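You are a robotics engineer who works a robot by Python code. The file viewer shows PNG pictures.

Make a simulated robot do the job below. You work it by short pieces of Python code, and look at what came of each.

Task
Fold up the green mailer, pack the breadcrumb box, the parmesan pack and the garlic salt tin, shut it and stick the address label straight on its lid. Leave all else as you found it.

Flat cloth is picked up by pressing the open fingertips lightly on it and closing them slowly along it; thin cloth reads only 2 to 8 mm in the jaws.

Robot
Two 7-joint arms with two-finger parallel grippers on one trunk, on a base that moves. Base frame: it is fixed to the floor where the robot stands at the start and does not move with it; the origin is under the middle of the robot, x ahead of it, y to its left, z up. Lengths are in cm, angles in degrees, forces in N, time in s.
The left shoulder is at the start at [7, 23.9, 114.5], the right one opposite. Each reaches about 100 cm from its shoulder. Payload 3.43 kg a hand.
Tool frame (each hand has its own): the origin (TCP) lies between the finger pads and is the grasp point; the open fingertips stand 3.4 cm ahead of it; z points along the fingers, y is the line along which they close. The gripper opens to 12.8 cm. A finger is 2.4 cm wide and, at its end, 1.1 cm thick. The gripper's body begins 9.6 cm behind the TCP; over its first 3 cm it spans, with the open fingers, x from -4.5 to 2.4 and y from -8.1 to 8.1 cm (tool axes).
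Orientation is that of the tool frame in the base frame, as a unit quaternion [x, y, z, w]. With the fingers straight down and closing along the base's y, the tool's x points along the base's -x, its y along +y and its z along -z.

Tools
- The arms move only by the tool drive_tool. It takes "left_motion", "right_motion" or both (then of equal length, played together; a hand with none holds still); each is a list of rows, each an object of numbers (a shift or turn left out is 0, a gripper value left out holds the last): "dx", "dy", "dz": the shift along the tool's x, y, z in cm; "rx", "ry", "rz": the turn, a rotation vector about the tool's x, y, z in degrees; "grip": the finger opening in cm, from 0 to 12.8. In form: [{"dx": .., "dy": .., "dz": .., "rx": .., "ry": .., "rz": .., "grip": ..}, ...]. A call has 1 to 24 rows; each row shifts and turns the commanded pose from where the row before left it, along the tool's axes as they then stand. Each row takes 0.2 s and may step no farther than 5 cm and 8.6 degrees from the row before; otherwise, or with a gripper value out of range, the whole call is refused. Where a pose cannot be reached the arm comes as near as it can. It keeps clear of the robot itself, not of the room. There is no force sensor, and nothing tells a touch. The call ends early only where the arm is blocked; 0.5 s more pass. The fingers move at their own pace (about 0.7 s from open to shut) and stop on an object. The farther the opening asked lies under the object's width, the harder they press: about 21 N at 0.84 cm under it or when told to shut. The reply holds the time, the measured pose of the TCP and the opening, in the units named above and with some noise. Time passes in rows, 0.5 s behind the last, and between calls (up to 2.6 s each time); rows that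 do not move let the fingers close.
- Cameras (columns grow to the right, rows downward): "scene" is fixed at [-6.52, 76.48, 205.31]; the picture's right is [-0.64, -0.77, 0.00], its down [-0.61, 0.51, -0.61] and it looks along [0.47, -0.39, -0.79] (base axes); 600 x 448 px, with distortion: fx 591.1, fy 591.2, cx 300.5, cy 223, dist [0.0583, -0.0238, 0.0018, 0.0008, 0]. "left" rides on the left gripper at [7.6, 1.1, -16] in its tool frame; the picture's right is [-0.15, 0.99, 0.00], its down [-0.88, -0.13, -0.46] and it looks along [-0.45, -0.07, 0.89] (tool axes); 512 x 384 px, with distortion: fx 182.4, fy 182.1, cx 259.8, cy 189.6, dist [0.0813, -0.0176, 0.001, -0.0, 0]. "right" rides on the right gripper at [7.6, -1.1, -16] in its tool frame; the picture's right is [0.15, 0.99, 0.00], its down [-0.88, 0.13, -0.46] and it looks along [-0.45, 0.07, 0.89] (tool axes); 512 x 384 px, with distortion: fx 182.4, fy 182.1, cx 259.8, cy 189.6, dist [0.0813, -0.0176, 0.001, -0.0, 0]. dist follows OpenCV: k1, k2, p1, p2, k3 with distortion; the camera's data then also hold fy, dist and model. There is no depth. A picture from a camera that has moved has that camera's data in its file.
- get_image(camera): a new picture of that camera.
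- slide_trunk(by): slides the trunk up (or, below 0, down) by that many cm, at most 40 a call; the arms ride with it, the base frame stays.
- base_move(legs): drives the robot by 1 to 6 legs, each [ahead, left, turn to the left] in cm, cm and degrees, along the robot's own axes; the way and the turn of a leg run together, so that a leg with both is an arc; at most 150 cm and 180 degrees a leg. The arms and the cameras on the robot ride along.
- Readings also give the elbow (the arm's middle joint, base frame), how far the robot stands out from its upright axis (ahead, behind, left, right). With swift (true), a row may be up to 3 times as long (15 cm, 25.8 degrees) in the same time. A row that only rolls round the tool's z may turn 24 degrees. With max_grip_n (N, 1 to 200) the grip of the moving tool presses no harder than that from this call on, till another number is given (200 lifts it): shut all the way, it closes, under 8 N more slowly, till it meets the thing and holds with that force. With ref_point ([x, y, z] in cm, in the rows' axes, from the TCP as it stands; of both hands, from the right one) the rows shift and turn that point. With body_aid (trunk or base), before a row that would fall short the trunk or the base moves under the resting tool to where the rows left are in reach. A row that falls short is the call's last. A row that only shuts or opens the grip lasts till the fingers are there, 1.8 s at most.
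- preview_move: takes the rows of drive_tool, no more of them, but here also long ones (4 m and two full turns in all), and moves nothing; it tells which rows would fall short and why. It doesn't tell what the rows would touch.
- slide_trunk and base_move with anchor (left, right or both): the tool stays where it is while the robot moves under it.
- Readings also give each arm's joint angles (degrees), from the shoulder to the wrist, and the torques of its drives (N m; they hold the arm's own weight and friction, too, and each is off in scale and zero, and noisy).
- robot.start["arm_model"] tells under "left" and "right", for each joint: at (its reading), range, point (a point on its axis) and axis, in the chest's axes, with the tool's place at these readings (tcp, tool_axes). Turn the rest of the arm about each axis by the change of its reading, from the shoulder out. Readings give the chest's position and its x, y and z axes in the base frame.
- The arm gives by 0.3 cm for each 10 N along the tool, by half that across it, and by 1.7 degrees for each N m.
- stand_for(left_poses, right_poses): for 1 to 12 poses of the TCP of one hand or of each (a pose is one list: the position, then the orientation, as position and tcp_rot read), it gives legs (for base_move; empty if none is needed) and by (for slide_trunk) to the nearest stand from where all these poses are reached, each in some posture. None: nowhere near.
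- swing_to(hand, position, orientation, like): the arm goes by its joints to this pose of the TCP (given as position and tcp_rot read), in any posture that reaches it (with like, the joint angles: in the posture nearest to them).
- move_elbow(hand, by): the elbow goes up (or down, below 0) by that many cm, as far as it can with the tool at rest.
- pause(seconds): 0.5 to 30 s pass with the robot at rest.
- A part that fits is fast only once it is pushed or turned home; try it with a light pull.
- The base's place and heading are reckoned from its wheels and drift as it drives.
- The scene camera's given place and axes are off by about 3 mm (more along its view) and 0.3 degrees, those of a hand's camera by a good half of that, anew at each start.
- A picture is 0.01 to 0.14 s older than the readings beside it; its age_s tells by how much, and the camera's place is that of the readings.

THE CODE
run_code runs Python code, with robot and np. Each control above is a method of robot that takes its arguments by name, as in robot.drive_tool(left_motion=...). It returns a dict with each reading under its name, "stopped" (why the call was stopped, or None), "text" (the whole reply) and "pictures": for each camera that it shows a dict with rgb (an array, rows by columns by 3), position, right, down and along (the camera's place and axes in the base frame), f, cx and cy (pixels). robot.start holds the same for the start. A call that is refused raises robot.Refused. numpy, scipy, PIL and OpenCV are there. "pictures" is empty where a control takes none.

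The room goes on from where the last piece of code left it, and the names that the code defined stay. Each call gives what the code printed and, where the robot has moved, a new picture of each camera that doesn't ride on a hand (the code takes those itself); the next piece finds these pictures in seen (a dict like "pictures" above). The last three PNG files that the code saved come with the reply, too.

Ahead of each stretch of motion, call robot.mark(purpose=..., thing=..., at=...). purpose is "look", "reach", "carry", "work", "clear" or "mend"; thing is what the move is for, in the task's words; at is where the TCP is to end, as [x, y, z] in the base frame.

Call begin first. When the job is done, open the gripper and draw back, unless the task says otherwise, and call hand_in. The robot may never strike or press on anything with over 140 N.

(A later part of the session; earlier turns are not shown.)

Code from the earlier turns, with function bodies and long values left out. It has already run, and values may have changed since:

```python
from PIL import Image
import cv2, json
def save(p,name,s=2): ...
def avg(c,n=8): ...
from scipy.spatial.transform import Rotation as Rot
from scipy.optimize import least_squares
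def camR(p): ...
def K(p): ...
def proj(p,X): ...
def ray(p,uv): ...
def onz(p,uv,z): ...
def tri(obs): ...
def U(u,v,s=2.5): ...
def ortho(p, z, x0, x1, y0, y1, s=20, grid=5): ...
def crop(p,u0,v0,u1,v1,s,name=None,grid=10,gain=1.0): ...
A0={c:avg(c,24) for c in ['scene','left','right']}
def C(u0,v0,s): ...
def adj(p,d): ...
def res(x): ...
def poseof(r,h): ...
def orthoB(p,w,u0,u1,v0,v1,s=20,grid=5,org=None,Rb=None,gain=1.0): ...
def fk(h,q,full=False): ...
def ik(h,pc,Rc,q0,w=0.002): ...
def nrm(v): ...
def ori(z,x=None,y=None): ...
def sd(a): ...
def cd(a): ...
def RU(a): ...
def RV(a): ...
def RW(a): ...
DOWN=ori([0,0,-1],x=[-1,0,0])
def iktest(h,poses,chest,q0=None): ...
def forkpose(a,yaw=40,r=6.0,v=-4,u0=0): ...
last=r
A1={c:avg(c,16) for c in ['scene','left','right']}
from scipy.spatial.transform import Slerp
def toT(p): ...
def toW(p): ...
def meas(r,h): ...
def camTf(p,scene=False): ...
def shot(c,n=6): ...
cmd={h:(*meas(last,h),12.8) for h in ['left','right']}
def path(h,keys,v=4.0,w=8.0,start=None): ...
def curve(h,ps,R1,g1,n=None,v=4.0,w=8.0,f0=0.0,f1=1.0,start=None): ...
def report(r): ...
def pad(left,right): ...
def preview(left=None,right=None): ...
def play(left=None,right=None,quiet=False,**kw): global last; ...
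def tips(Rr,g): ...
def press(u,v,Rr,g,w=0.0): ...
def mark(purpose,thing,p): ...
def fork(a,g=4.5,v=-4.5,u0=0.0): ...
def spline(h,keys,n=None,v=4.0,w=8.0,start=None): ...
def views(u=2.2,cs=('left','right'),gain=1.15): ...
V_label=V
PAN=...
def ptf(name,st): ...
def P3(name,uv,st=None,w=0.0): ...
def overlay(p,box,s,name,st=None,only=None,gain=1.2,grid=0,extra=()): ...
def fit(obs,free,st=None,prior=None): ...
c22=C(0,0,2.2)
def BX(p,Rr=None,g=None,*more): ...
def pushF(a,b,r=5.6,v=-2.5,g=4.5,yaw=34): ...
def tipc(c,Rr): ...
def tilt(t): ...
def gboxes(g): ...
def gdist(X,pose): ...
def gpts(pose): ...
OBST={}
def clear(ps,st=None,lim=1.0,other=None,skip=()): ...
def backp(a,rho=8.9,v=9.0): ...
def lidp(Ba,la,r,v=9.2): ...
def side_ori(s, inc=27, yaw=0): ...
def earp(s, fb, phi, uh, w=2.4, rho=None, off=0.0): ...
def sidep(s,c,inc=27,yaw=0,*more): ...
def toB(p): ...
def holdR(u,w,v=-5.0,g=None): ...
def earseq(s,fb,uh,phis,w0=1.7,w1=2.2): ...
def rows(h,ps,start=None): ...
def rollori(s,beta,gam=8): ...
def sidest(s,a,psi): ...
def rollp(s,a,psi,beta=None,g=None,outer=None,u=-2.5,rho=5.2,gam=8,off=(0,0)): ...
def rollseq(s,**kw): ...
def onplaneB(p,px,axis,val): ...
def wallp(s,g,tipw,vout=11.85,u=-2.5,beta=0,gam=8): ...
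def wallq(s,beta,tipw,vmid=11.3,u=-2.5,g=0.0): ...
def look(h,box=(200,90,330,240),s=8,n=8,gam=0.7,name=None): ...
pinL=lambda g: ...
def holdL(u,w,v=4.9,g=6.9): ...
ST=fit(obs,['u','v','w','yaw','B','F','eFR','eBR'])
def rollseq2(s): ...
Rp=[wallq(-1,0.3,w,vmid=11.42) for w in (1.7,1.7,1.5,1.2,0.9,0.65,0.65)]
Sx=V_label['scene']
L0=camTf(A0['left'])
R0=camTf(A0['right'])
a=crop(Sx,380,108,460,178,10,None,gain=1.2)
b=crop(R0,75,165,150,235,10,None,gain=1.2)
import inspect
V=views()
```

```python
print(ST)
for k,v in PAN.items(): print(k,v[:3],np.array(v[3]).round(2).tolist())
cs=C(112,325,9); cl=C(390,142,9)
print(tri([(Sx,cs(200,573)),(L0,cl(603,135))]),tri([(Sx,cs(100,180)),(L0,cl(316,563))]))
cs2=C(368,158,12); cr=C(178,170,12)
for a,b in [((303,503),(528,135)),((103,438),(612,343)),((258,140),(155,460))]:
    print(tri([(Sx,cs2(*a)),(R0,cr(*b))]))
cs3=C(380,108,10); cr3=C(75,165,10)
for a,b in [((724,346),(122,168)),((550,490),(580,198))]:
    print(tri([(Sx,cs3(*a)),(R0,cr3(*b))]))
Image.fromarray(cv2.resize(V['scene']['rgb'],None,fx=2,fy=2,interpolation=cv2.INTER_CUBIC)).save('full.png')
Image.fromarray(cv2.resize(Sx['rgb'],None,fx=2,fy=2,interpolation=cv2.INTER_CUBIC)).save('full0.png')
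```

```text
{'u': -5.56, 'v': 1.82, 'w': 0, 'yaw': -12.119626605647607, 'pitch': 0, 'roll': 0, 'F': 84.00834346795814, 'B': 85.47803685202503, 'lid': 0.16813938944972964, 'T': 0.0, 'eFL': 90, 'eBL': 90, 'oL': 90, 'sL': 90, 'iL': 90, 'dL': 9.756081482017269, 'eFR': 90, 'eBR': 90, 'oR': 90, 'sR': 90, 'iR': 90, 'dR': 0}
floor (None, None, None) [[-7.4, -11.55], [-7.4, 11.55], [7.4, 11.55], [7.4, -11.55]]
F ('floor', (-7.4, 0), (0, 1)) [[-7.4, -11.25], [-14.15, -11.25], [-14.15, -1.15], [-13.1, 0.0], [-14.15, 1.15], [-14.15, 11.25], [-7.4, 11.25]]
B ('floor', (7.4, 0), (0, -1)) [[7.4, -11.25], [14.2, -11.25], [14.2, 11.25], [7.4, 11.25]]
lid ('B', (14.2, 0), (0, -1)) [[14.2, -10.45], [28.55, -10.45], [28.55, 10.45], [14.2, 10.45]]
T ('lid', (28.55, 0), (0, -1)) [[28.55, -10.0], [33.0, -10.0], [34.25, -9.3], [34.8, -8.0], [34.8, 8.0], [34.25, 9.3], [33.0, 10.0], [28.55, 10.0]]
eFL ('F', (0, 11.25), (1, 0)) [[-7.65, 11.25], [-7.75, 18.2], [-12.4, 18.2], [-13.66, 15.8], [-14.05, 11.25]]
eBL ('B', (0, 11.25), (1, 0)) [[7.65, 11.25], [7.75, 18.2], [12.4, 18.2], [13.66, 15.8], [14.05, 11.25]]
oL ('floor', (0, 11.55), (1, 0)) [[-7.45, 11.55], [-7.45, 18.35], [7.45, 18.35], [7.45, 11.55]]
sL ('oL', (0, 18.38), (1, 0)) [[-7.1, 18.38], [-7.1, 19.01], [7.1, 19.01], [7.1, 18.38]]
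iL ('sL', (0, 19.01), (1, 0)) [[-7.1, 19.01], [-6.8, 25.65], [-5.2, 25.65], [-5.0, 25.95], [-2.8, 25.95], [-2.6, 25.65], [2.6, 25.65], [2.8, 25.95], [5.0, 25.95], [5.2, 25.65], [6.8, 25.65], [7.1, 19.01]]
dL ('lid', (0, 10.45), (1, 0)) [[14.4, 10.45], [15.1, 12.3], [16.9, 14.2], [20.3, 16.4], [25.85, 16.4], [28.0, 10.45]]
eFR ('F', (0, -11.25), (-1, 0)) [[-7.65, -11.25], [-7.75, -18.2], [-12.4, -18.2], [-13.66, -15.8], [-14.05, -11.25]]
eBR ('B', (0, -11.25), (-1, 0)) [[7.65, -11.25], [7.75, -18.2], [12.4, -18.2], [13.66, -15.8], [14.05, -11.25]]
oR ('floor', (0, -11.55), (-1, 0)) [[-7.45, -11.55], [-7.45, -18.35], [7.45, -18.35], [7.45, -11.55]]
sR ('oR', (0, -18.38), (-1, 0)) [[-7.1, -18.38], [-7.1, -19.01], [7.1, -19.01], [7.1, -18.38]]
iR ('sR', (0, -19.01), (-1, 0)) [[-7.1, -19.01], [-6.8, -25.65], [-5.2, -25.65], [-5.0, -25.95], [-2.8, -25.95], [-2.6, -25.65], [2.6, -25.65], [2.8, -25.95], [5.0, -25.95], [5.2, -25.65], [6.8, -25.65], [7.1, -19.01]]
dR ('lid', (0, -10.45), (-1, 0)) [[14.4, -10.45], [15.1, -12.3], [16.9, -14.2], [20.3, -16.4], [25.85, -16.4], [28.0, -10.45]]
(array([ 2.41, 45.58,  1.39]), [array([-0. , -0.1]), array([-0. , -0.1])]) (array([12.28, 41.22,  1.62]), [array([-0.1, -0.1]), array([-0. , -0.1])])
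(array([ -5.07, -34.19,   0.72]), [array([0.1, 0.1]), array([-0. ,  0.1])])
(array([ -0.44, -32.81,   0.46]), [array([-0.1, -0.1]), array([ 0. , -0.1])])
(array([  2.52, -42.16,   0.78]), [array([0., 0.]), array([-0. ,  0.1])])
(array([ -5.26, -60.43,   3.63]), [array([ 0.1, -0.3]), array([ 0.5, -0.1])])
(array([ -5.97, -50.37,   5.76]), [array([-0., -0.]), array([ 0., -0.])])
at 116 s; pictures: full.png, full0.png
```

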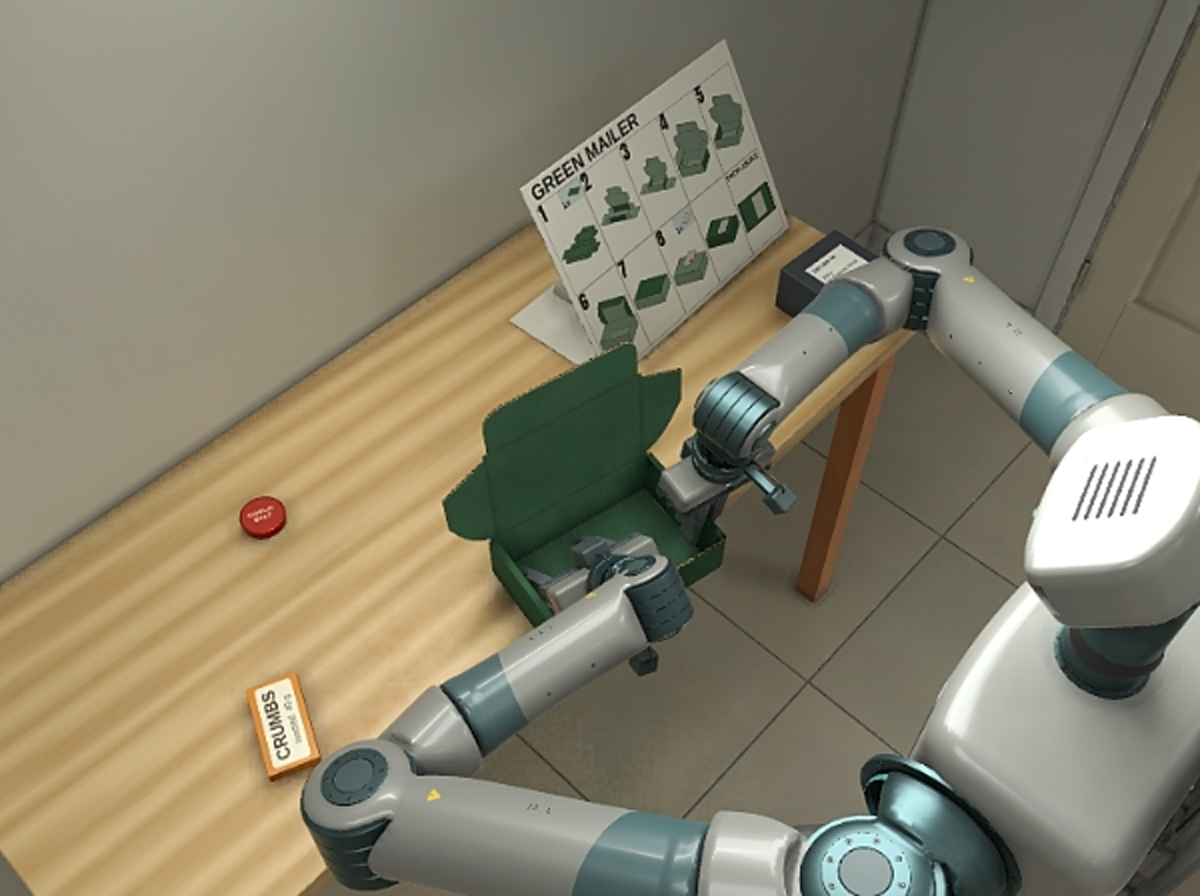

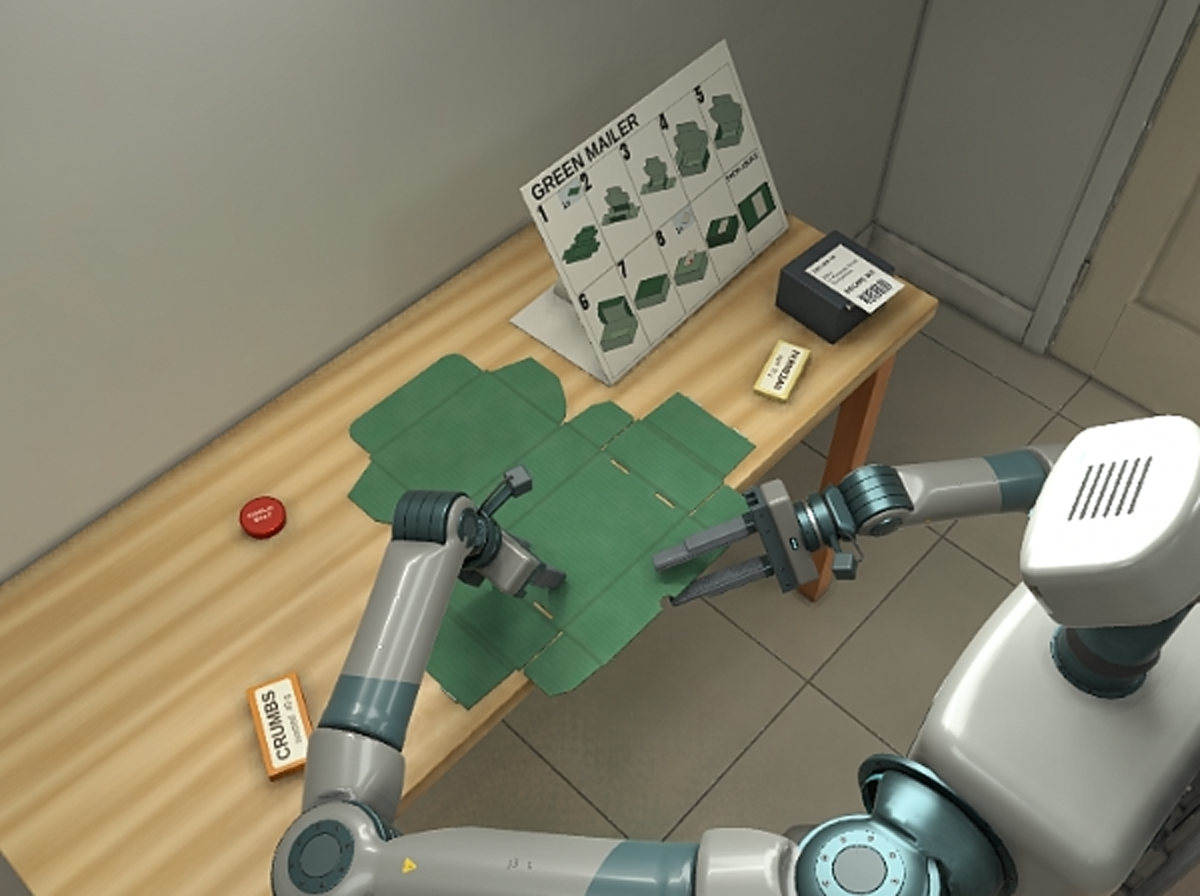

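```python
S1=shot('scene',10)
crop(S1,112,325,172,400,12,'a.png',grid=0)
crop(S1,110,238,154,280,18,'b.png',grid=0)
crop(Sx,368,158,418,212,16,'c.png',grid=0)
for z in (1.5,):
    print([onz(Sx,cs(*p),z) for p in [(100,180),(320,96),(200,573)]])
for z in (0.7,1.2):
    print([onz(Sx,cs2(*p),z) for p in [(258,140),(449,205),(303,503),(103,438)]])
```

```text
[array([12.32, 41.21,  1.5 ]), array([10.2 , 36.12,  1.5 ]), array([ 2.34, 45.59,  1.5 ])]
[array([  2.57, -42.24,   0.7 ]), array([ -1.91, -43.67,   0.7 ]), array([ -5.03, -34.22,   0.7 ]), array([ -0.58, -32.62,   0.7 ])]
[array([  2.33, -41.84,   1.2 ]), array([ -2.13, -43.26,   1.2 ]), array([ -5.24, -33.84,   1.2 ]), array([ -0.81, -32.25,   1.2 ])]
at 116 s; pictures: a.png, b.png, c.png
```

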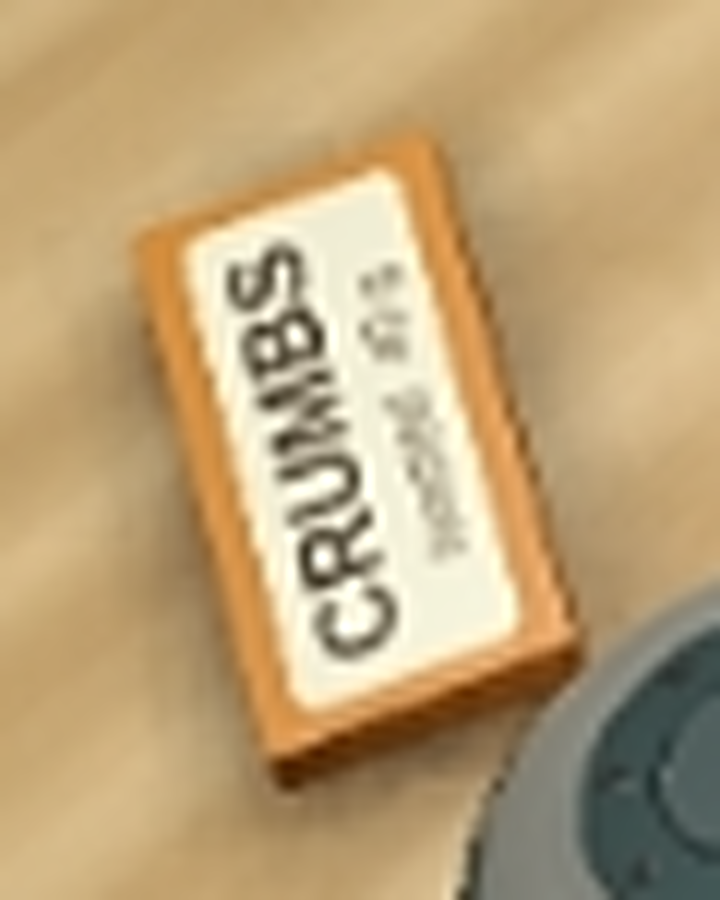

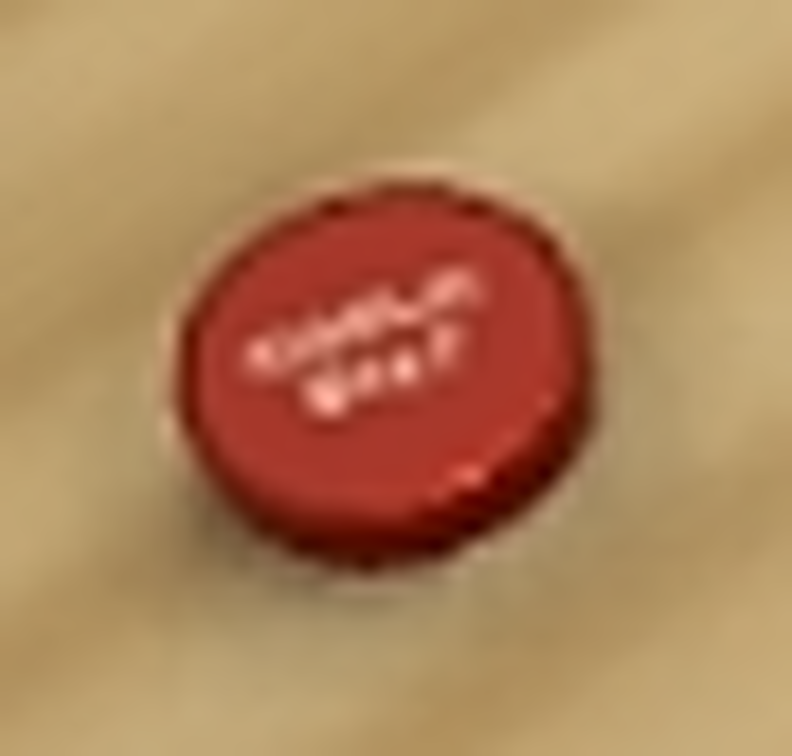

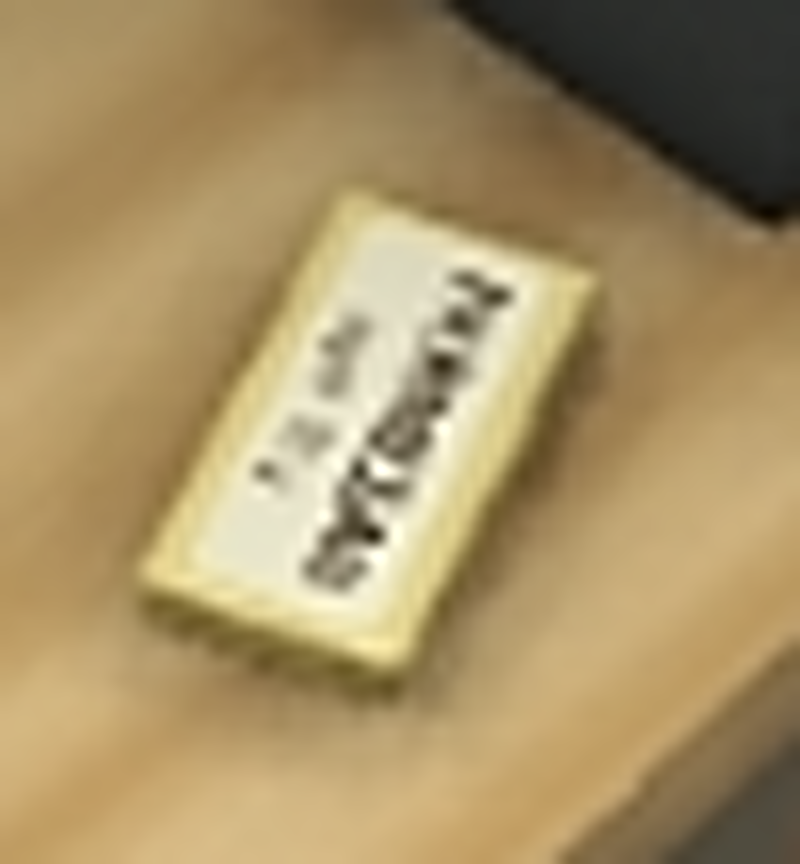

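```python
ca=C(112,325,12); cb=C(110,238,18); cc=C(368,158,16)
def hgt(p,top,bot):
    b=onz(p,bot,-0.3)
    r=least_squares(lambda z: proj(p,np.array([b[0],b[1],z[0]]))-top,[1.0]); return b,r.x[0],r.fun
print(hgt(S1,ca(267,762),ca(282,790)),hgt(S1,ca(580,630),ca(585,665)))
print(hgt(Sx,cc(405,668),cc(400,700)),hgt(Sx,cc(137,580),cc(143,612)))
for z in (1.5,1.9):
    Q=np.array([onz(S1,ca(*p),z) for p in [(130,235),(428,127),(580,630),(267,762)]]); print(Q,Q.mean(0),np.linalg.norm(np.diff(np.vstack([Q,Q[:1]]),axis=0),axis=1))
for z in (1.2,):
    Q=np.array([onz(Sx,cc(*p),z) for p in [(345,185),(598,272),(405,668),(137,580)]]); print(Q,Q.mean(0),np.linalg.norm(np.diff(np.vstack([Q,Q[:1]]),axis=0),axis=1))
# tin: fit cylinder silhouette
top=np.array([cb(*p) for p in [(182,370),(230,262),(400,185),(540,225),(588,330),(555,410),(470,485),(370,525),(260,505),(200,440)]])
bot=np.array([cb(*p) for p in [(596,400),(565,475),(470,545),(370,570),(280,545)]])
def f(x):
    u,v,r,h=x
    return [np.hypot(*(onz(S1,p,h)[:2]-[u,v]))-r for p in top]+[np.hypot(*(onz(S1,p,-0.3)[:2]-[u,v]))-r for p in bot]
r=least_squares(f,[30,25,2.8,1.5]); print(r.x,r.fun.round(2))
print(OBST['card'].min(0),OBST['card'].max(0),OBST.keys())
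print(last['text'])
```

```text
(array([ 2.63, 45.52, -0.3 ]), np.float64(0.9659303296819175), array([-0.03,  0.02])) (array([ 0.55, 40.39, -0.3 ]), np.float64(1.0780439283293046), array([-0.74,  0.33]))
(array([ -4.95, -34.41,  -0.3 ]), np.float64(0.5373496425966036), array([0.08, 0.02])) (array([ -0.58, -32.94,  -0.3 ]), np.float64(0.4943538295257129), array([0.68, 0.11]))
[[12.45 41.19  1.5 ]
 [10.21 36.09  1.5 ]
 [ 0.29 40.3   1.5 ]
 [ 2.37 45.57  1.5 ]] [ 6.33 40.79  1.5 ] [ 5.57 10.77  5.67 10.98]
[[12.22 41.25  1.9 ]
 [ 9.99 36.16  1.9 ]
 [ 0.1  40.35  1.9 ]
 [ 2.18 45.61  1.9 ]] [ 6.12 40.84  1.9 ] [ 5.56 10.74  5.65 10.95]
[[  2.34 -41.88   1.2 ]
 [ -2.1  -43.28   1.2 ]
 [ -5.21 -33.9    1.2 ]
 [ -0.74 -32.32   1.2 ]] [ -1.43 -37.84   1.2 ] [ 4.66  9.88  4.74 10.04]
[30.64 25.63  2.76  0.89] [-0.06  0.04  0.05  0.02  0.02 -0.05 -0.04  0.13  0.05 -0.09 -0.08  0.    0.01  0.06 -0.05]
[ 14.6 -62.    0. ] [ 25.97 -20.    30.  ] dict_keys(['card'])
time_s: 116.1
left_position: [53.19, 31.67, 85.42]
left_tcp_rot: [0.048, 0.916, -0.021, 0.397]
left_grip_width: 6.89
left_joint angles: [73.8, 30.8, -95.4, 129.5, 23.6, -87.1, 89.4]
left_joint torques: [5.99, 2.33, -3.61, 1.0, 4.28, 0.19, 0.15]
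left_elbow: [34.85, 67.4, 103.56]
right_position: [46.41, 15.9, 87.26]
right_tcp_rot: [0.05, 0.996, -0.002, 0.074]
right_grip_width: 0.95
right_joint angles: [78.0, 29.5, -82.7, 124.4, -106.2, 99.0, -75.4]
right_joint torques: [17.98, 0.09, 5.17, -0.26, -0.03, -1.34, -0.47]
right_elbow: [45.28, -17.46, 106.62]
right joints allow a turn about the tool's z of: [250.0, -100.0]
trunk travel left (down, up): [-62.5, 31.5]
robot x, y, heading: [-4.07, 19.24, 6.5]
stands out: [62.2, 29.9, 49.9, 49.2]
chest position: [-3.88, 19.55, 114.68]
chest axes: [[0.994, 0.1096, -0.0005], [-0.1096, 0.994, 0.0004], [0.0005, -0.0003, 1.0]]
at 116 s; pictures: none, as the robot has not moved
```

```python
CRU=np.array([6.45,40.77]); CRY=-23.3
PAR=np.array([-1.22,-38.22]); PAY=-71.8
TIN=np.array([30.6,25.6])
def lean(yaw,gam): return RW(yaw)*RV(-gam)*DOWN
def grasp(c,Rr,g,w):
    # pose whose pad centre line passes over c, lowest finger corner at height w
    t=Rr.apply([0,0,1]); lo=tips(Rr,g)[:,2].min()
    p=np.array([0,0,w-lo]); k=(0.45-p[2])/t[2]; q=p+t*k
    return (np.array([c[0]-q[0],c[1]-q[1],p[2]]),Rr,g)
RC=lean(CRY,12)
gC=grasp(CRU,RC,8.2,-0.15); print(gC[0])
p0,R0_,g0=cmd['left']
hovC=(gC[0]+[0,0,5.5],RC,8.2)
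L=path('left',[(p0+[0,0,1.5],R0_,g0)])
L+=spline('left',[(p0+[-1.5,0.3,11.0],R0_,g0),(np.array([-2.0,22,15.5]),Slerp([0,1],Rot.concatenate([R0_,RC]))(0.5),7.6),hovC],start=L[-1])
ST0=dict(ST); ST1=dict(ST,u=0.5,v=0.0,yaw=0.0)
def atst(t):
    s=dict(ST0); 
    for k in('u','v','yaw'): s[k]=ST0[k]+(ST1[k]-ST0[k])*t
    return s
def wq(s,tipw,g=0.0):
    old=dict(ST); ST.update(s); q=wallq(-1,0.3,tipw,vmid=11.42,g=g); ST.update(old); return q
ts=[0,0,0,0]+list((1-np.cos(np.linspace(0,np.pi,9)[1:]))/2)
Rr_=[wq(atst(t),1.45) for t in ts]
print(len(L),len(Rr_))
sts=[atst(ts[min(i,len(ts)-1)]) for i in range(len(L))]
clear(L,sts,lim=1.0,other=Rr_)
preview(L,Rr_)
```

```text
[ 5.87 41.02  3.43]
14 12
0 [-2.42  6.35  3.45] floor/tip+ 0.2; eFL/fing+ 1.0; eBL/fing+ 1.0; sL/fing+ 0.5; iL/fing+ 0.6; table 0.5
14 rows; every row is in reach
at 116 s; pictures: scene
```

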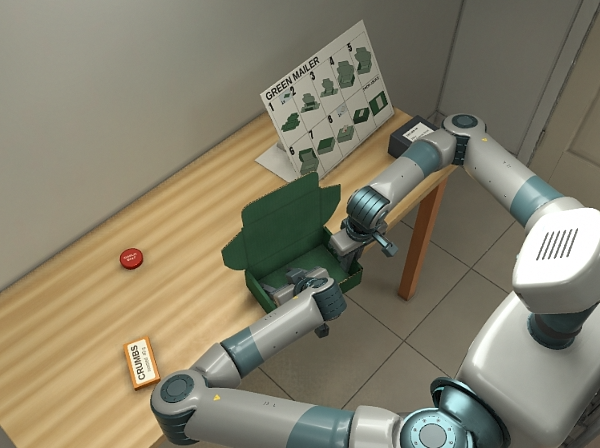

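```python
Rr2=Rr_+[wq(ST1,1.45,0.0),wq(ST1,1.5,3.0)]
mark('carry','green mailer',Rr2[-1][0])
r=play(L,Rr2,max_grip_n=200)
ST.update(ST1)
V=views()
overlay(V['scene'],(170,120,400,340),4,'cS.png',only=['floor','F','B','lid','T','dL','dR','oL','sL','sR'])
```

```text
left at [ 6.05 40.74  9.1 ] err [ 0.18 -0.28  0.17] rot [0.2 0.  0.1] g 8.16 q [85.6, 58.2, -83.8, 93.5, 85.1, -80.7, 11.9] tq [14.91, 0.54, 14.45, 1.51, -0.08, 0.48, 0.14]
right at [ -2.55 -11.52   5.15] err [-0.08 -0.08  0.11] rot [-0.2  0.4  0.2] g 3.0 q [79.5, 32.6, -82.2, 111.6, -105.2, 93.3, -102.6] tq [26.06, 1.6, 9.58, 0.76, 0.03, -0.04, -0.44]
at 121 s; pictures: scene, left.png, right.png, cS.png
```

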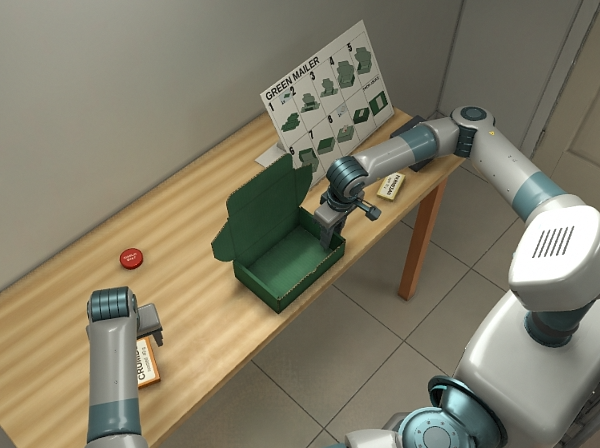

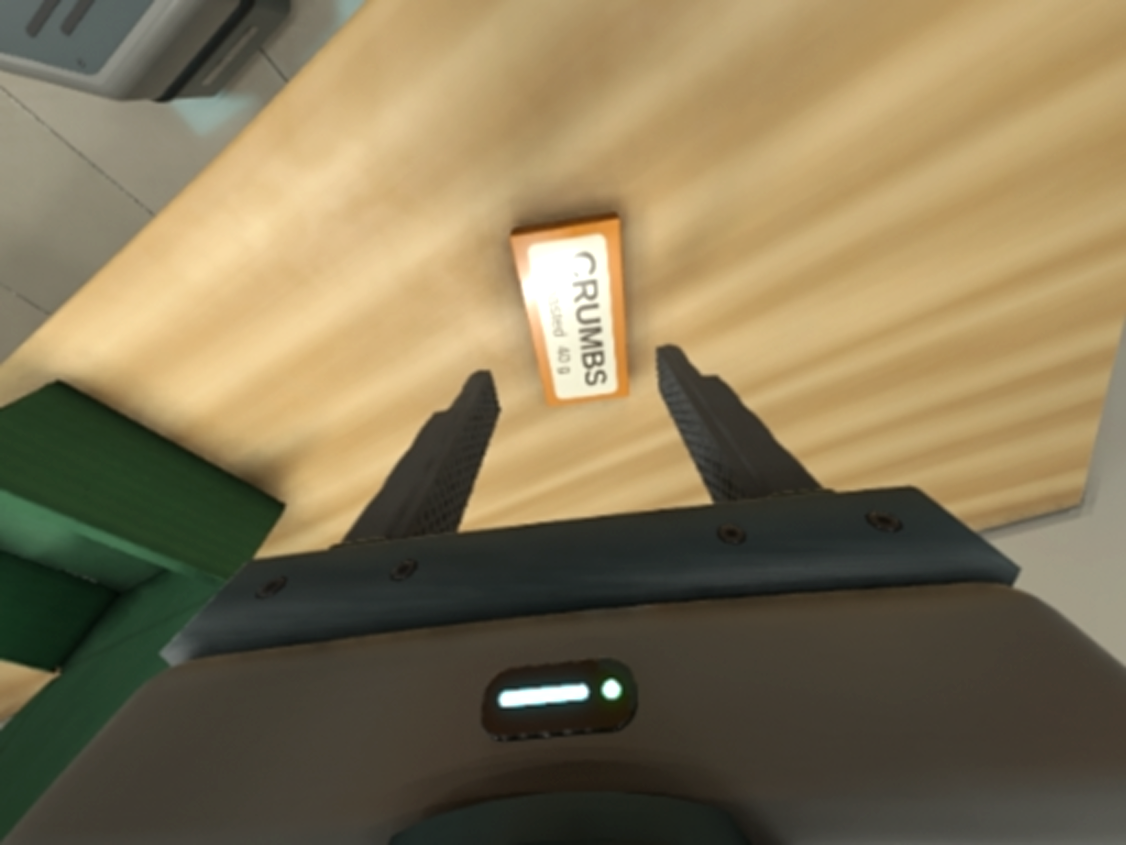

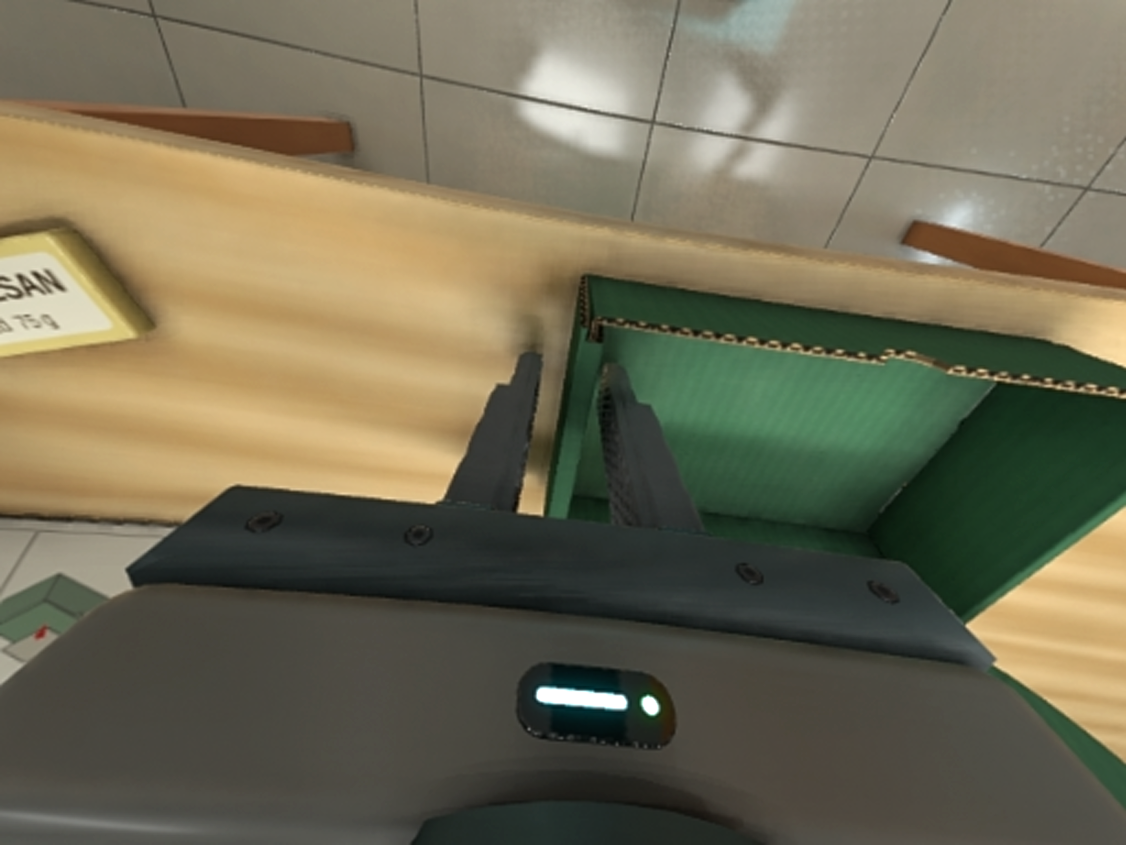

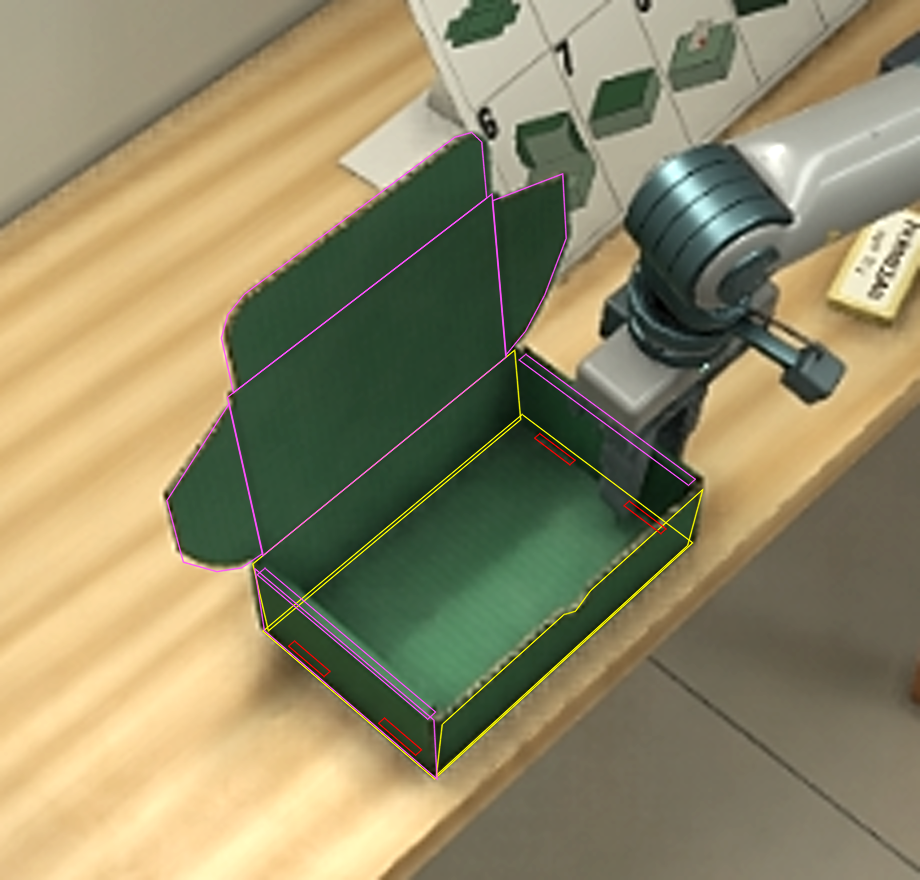

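```python
PL=look('left',(215,85,305,195),9,name='a.png',gam=1.0)
PR=look('right',(225,110,325,245),8,name='b.png',gam=0.6)
crop(PR,0,85,90,175,9,'c.png',grid=0)
```

```text
at 121 s; pictures: a.png, b.png, c.png
```

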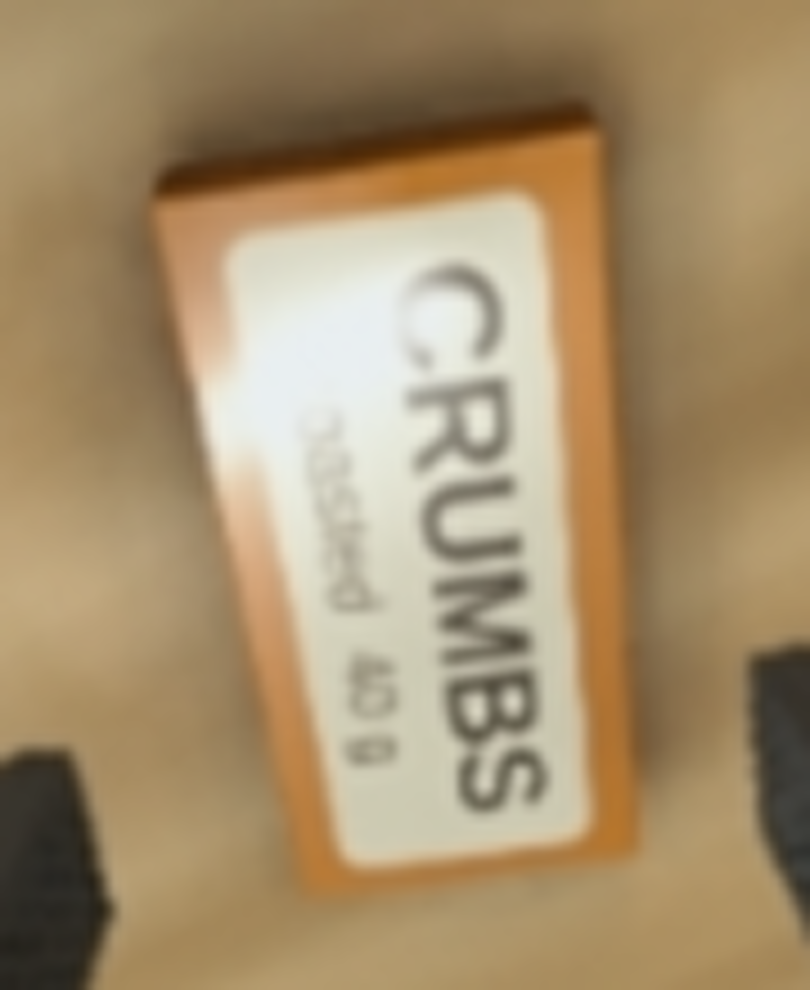

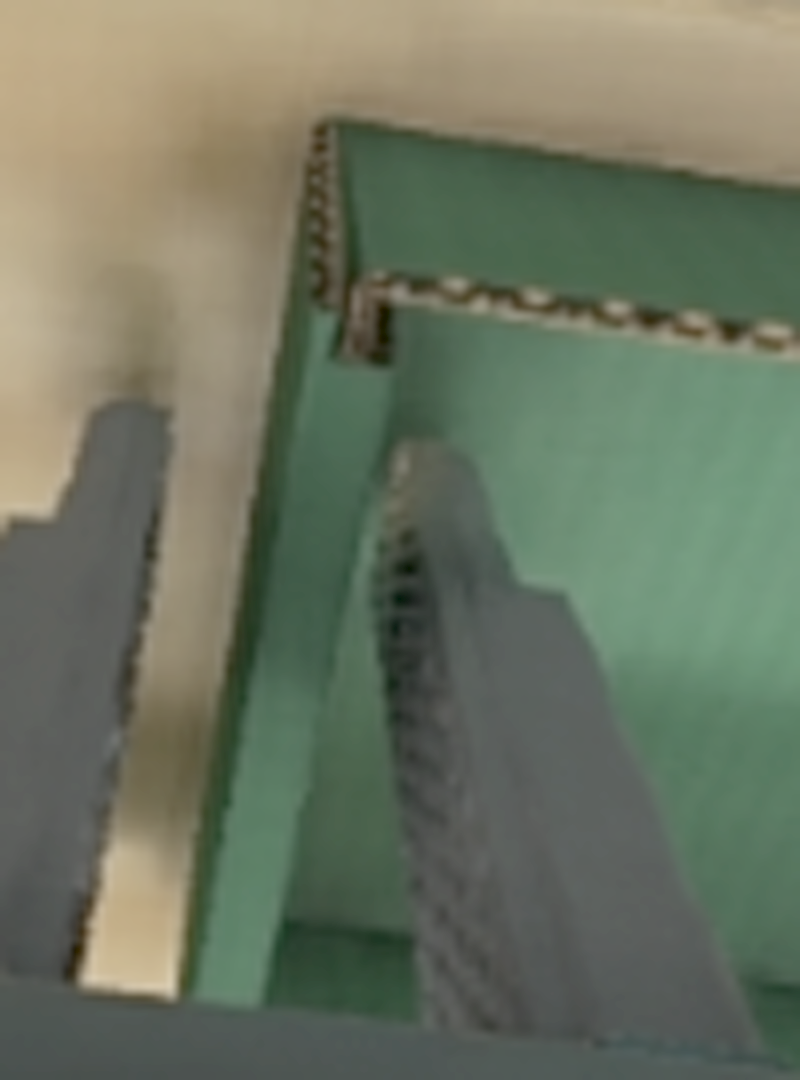

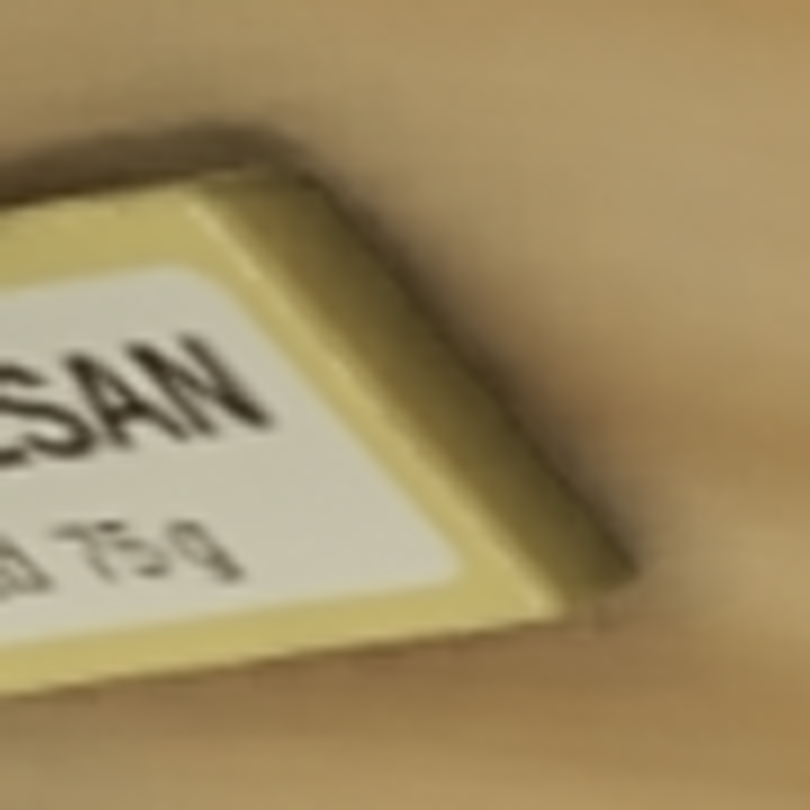

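```python
c1=C(215,85,9); c2=C(0,85,9)
Q=[]
for a,b in [((130,235),(638,857)),((428,127),(305,897)),((580,630),(150,203)),((267,762),(603,128))]:
    X,e=tri([(S1,ca(*a)),(PL,c1(*b))]); print(X,e); Q.append(onz(PL,c1(*b),1.15))
Q=np.array(Q); print(Q,Q.mean(0)); 
print(hgt(PL,c1(603,128),c1(588,102)))
print(hgt(PR,c2(565,615),c2(642,570)),hgt(PR,c2(175,183),c2(275,163)))
print(tri([(Sx,cc(137,580)),(PR,c2(565,615))]),tri([(Sx,cc(405,668)),(PR,c2(175,183))]))
```

```text
[13.17 41.14  0.33] [array([-0.5,  0.2]), array([-0.8,  0. ])]
[11.01 35.84  0.05] [array([-0., -0.]), array([-0., -0.])]
[ 0.39 40.48  1.07] [array([-0.6,  1.1]), array([-1.3,  1.9])]
[ 2.26 45.76  1.9 ] [array([-0.8,  0.3]), array([-1.6,  0.2])]
[[12.63 41.41  1.15]
 [10.33 36.32  1.15]
 [ 0.29 40.74  1.15]
 [ 2.53 45.92  1.15]] [ 6.45 41.1   1.15]
(array([ 2.55, 45.89, -0.3 ]), np.float64(1.0656908043582747), array([-0.25,  0.12]))
(array([ -0.73, -32.72,  -0.3 ]), np.float64(0.8029117026794859), array([-0.48, -1.11])) (array([ -5.09, -34.47,  -0.3 ]), np.float64(0.7036375272403215), array([-0.04, -0.22]))
(array([ -0.73, -32.42,   1.08]), [array([0.1, 0. ]), array([0.3, 0.4])]) (array([ -5.27, -33.82,   1.29]), [array([0. , 0.1]), array([-0. ,  0.2])])
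at 121 s; pictures: none, as the robot has not moved
```

```python
CRU=np.array([6.45,41.0]); PAR=np.array([-1.3,-38.1])
gC=grasp(CRU,RC,8.2,-0.2)
RP=lean(PAY,8); gP=grasp(PAR,RP,7.2,-0.2)
L=[(gC[0]+[0,0,3.0],RC,8.2),(gC[0]+[0,0,1.0],RC,8.2),(gC[0]+[0,0,0.2],RC,8.2),(gC[0],RC,7.6),(gC[0],RC,5.1),(gC[0],RC,5.1)]
p0,R0_,g0=cmd['right']
mid=lambda A,B,t: Slerp([0,1],Rot.concatenate([A,B]))(t)
Rr_=spline('right',[(p0+[-0.3,0,7.2],R0_,3.2),(np.array([-2.8,-21,14.0]),mid(R0_,RP,0.4),5.0),(gP[0]+[0,0,5.0],RP,7.2)])
clear(Rr_,lim=0.8); print(len(Rr_))
t=preview(L,Rr_)
if 'every row' in t:
    mark('reach','breadcrumb box',gC[0])
    r=play(L,Rr_)
    V=views()
```

```text
0 [ -2.68 -11.44   9.93] sR/tip+ 0.8
11
11 rows; every row is in reach
left at [ 5.71 41.04  3.66] err [-0.17 -0.2   0.28] rot [-0.   0.2  0.1] g 5.48 q [80.3, 58.3, -84.4, 92.7, 82.4, -75.8, 11.3] tq [13.81, 1.96, 11.64, 1.34, 0.0, 0.36, 0.13]
right at [ -1.38 -37.89   8.25] err [ 0.04 -0.17 -0.08] rot [ 0.2  0.1 -0. ] g 7.2 q [79.4, 56.7, -76.4, 105.4, -101.4, 99.8, -61.3] tq [22.91, 2.67, 9.46, -0.29, -0.03, 0.04, -0.42]
at 124 s; pictures: scene, left.png, right.png, cS.png
```

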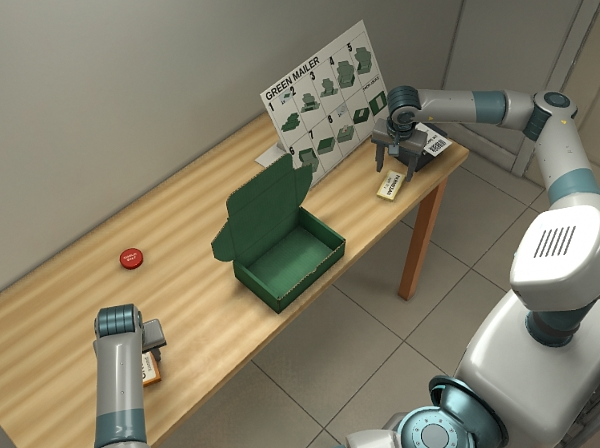

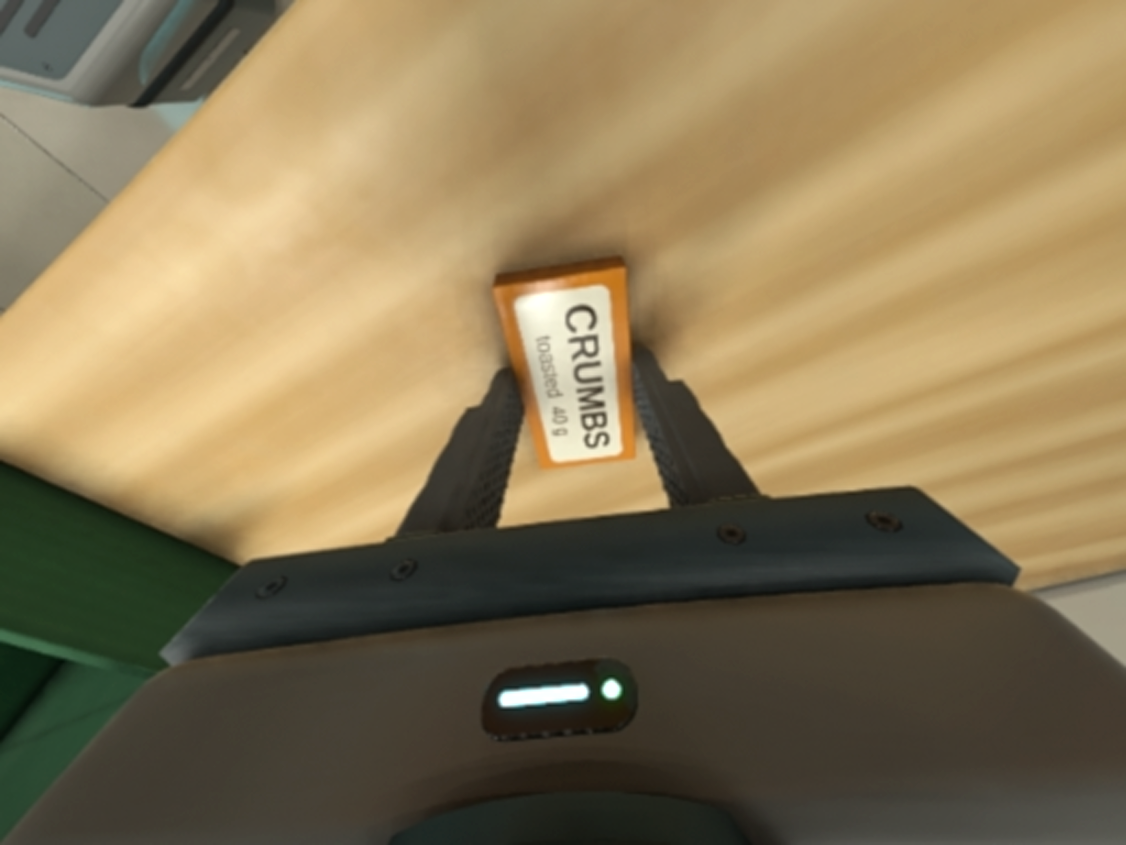

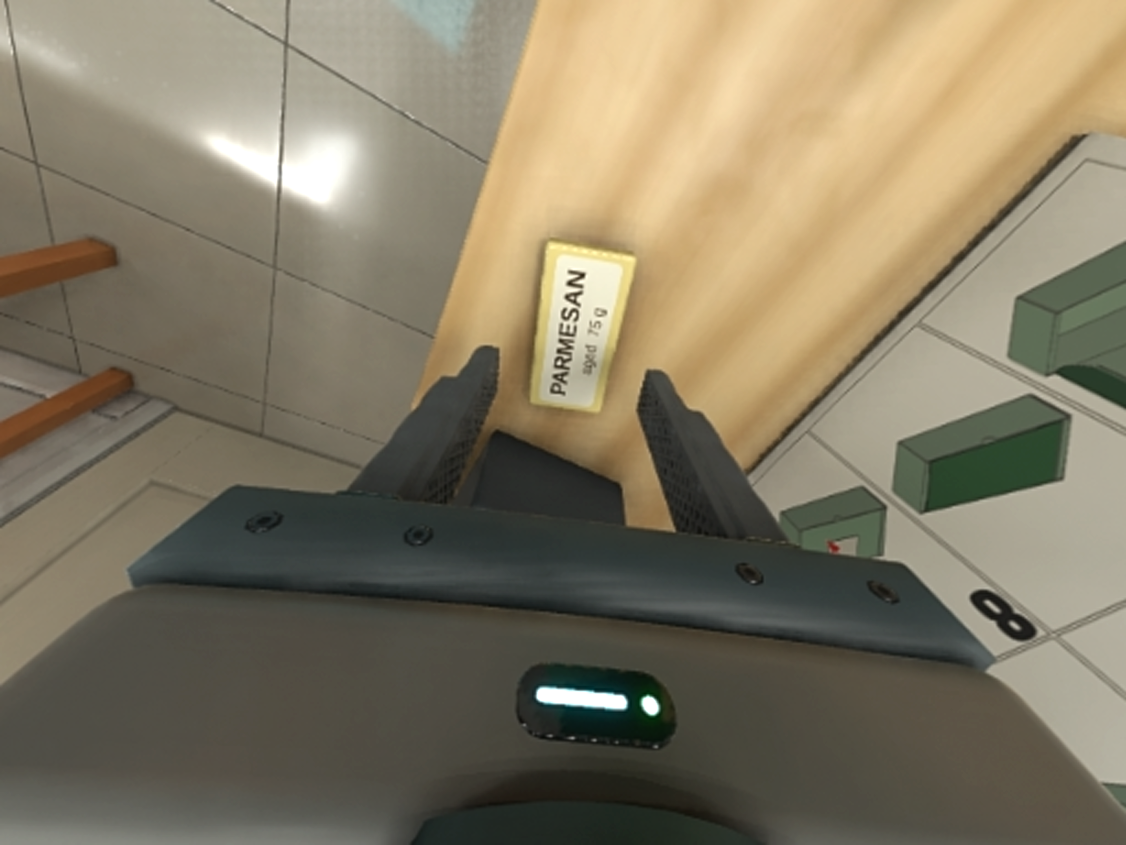

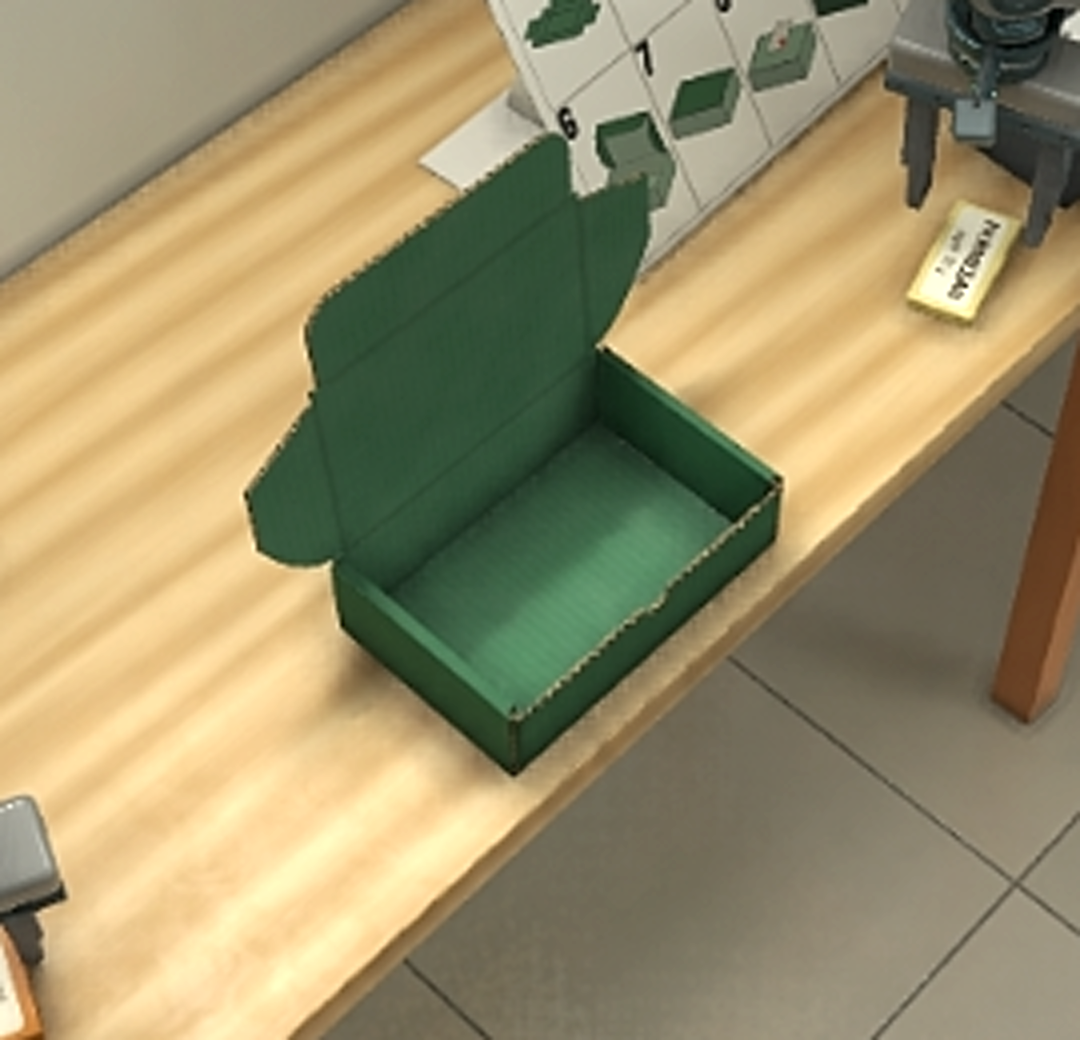

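```python
S2=V['scene']
overlay(S2,(200,145,360,320),6,'a.png',only=['floor','F','B','lid','T','dL','dR','oL','sL','sR'],gain=1.3)
crop(S2,200,145,360,320,6,'b.png',grid=0,gain=1.4)
PR=V['right']
Q=np.array([onz(PR,c22(*p),0.8) for p in [(546,250),(635,267),(600,412),(530,402)]]); print(Q,Q.mean(0))
PL=V['left']
Q=np.array([onz(PL,c22(*p),1.15) for p in [(493,288),(627,268),(635,457),(541,468)]]); print(Q,Q.mean(0),meas(last,'left')[0])
```

```text
[[ -4.94 -34.31   0.8 ]
 [ -0.36 -32.95   0.8 ]
 [  2.5  -41.94   0.8 ]
 [ -2.   -43.38   0.8 ]] [ -1.2  -38.14   0.8 ]
[[ 0.5  40.45  1.15]
 [ 2.74 45.58  1.15]
 [12.73 41.14  1.15]
 [10.5  36.06  1.15]] [ 6.62 40.81  1.15] [ 5.71 41.04  3.66]
at 124 s; pictures: a.png, b.png
```

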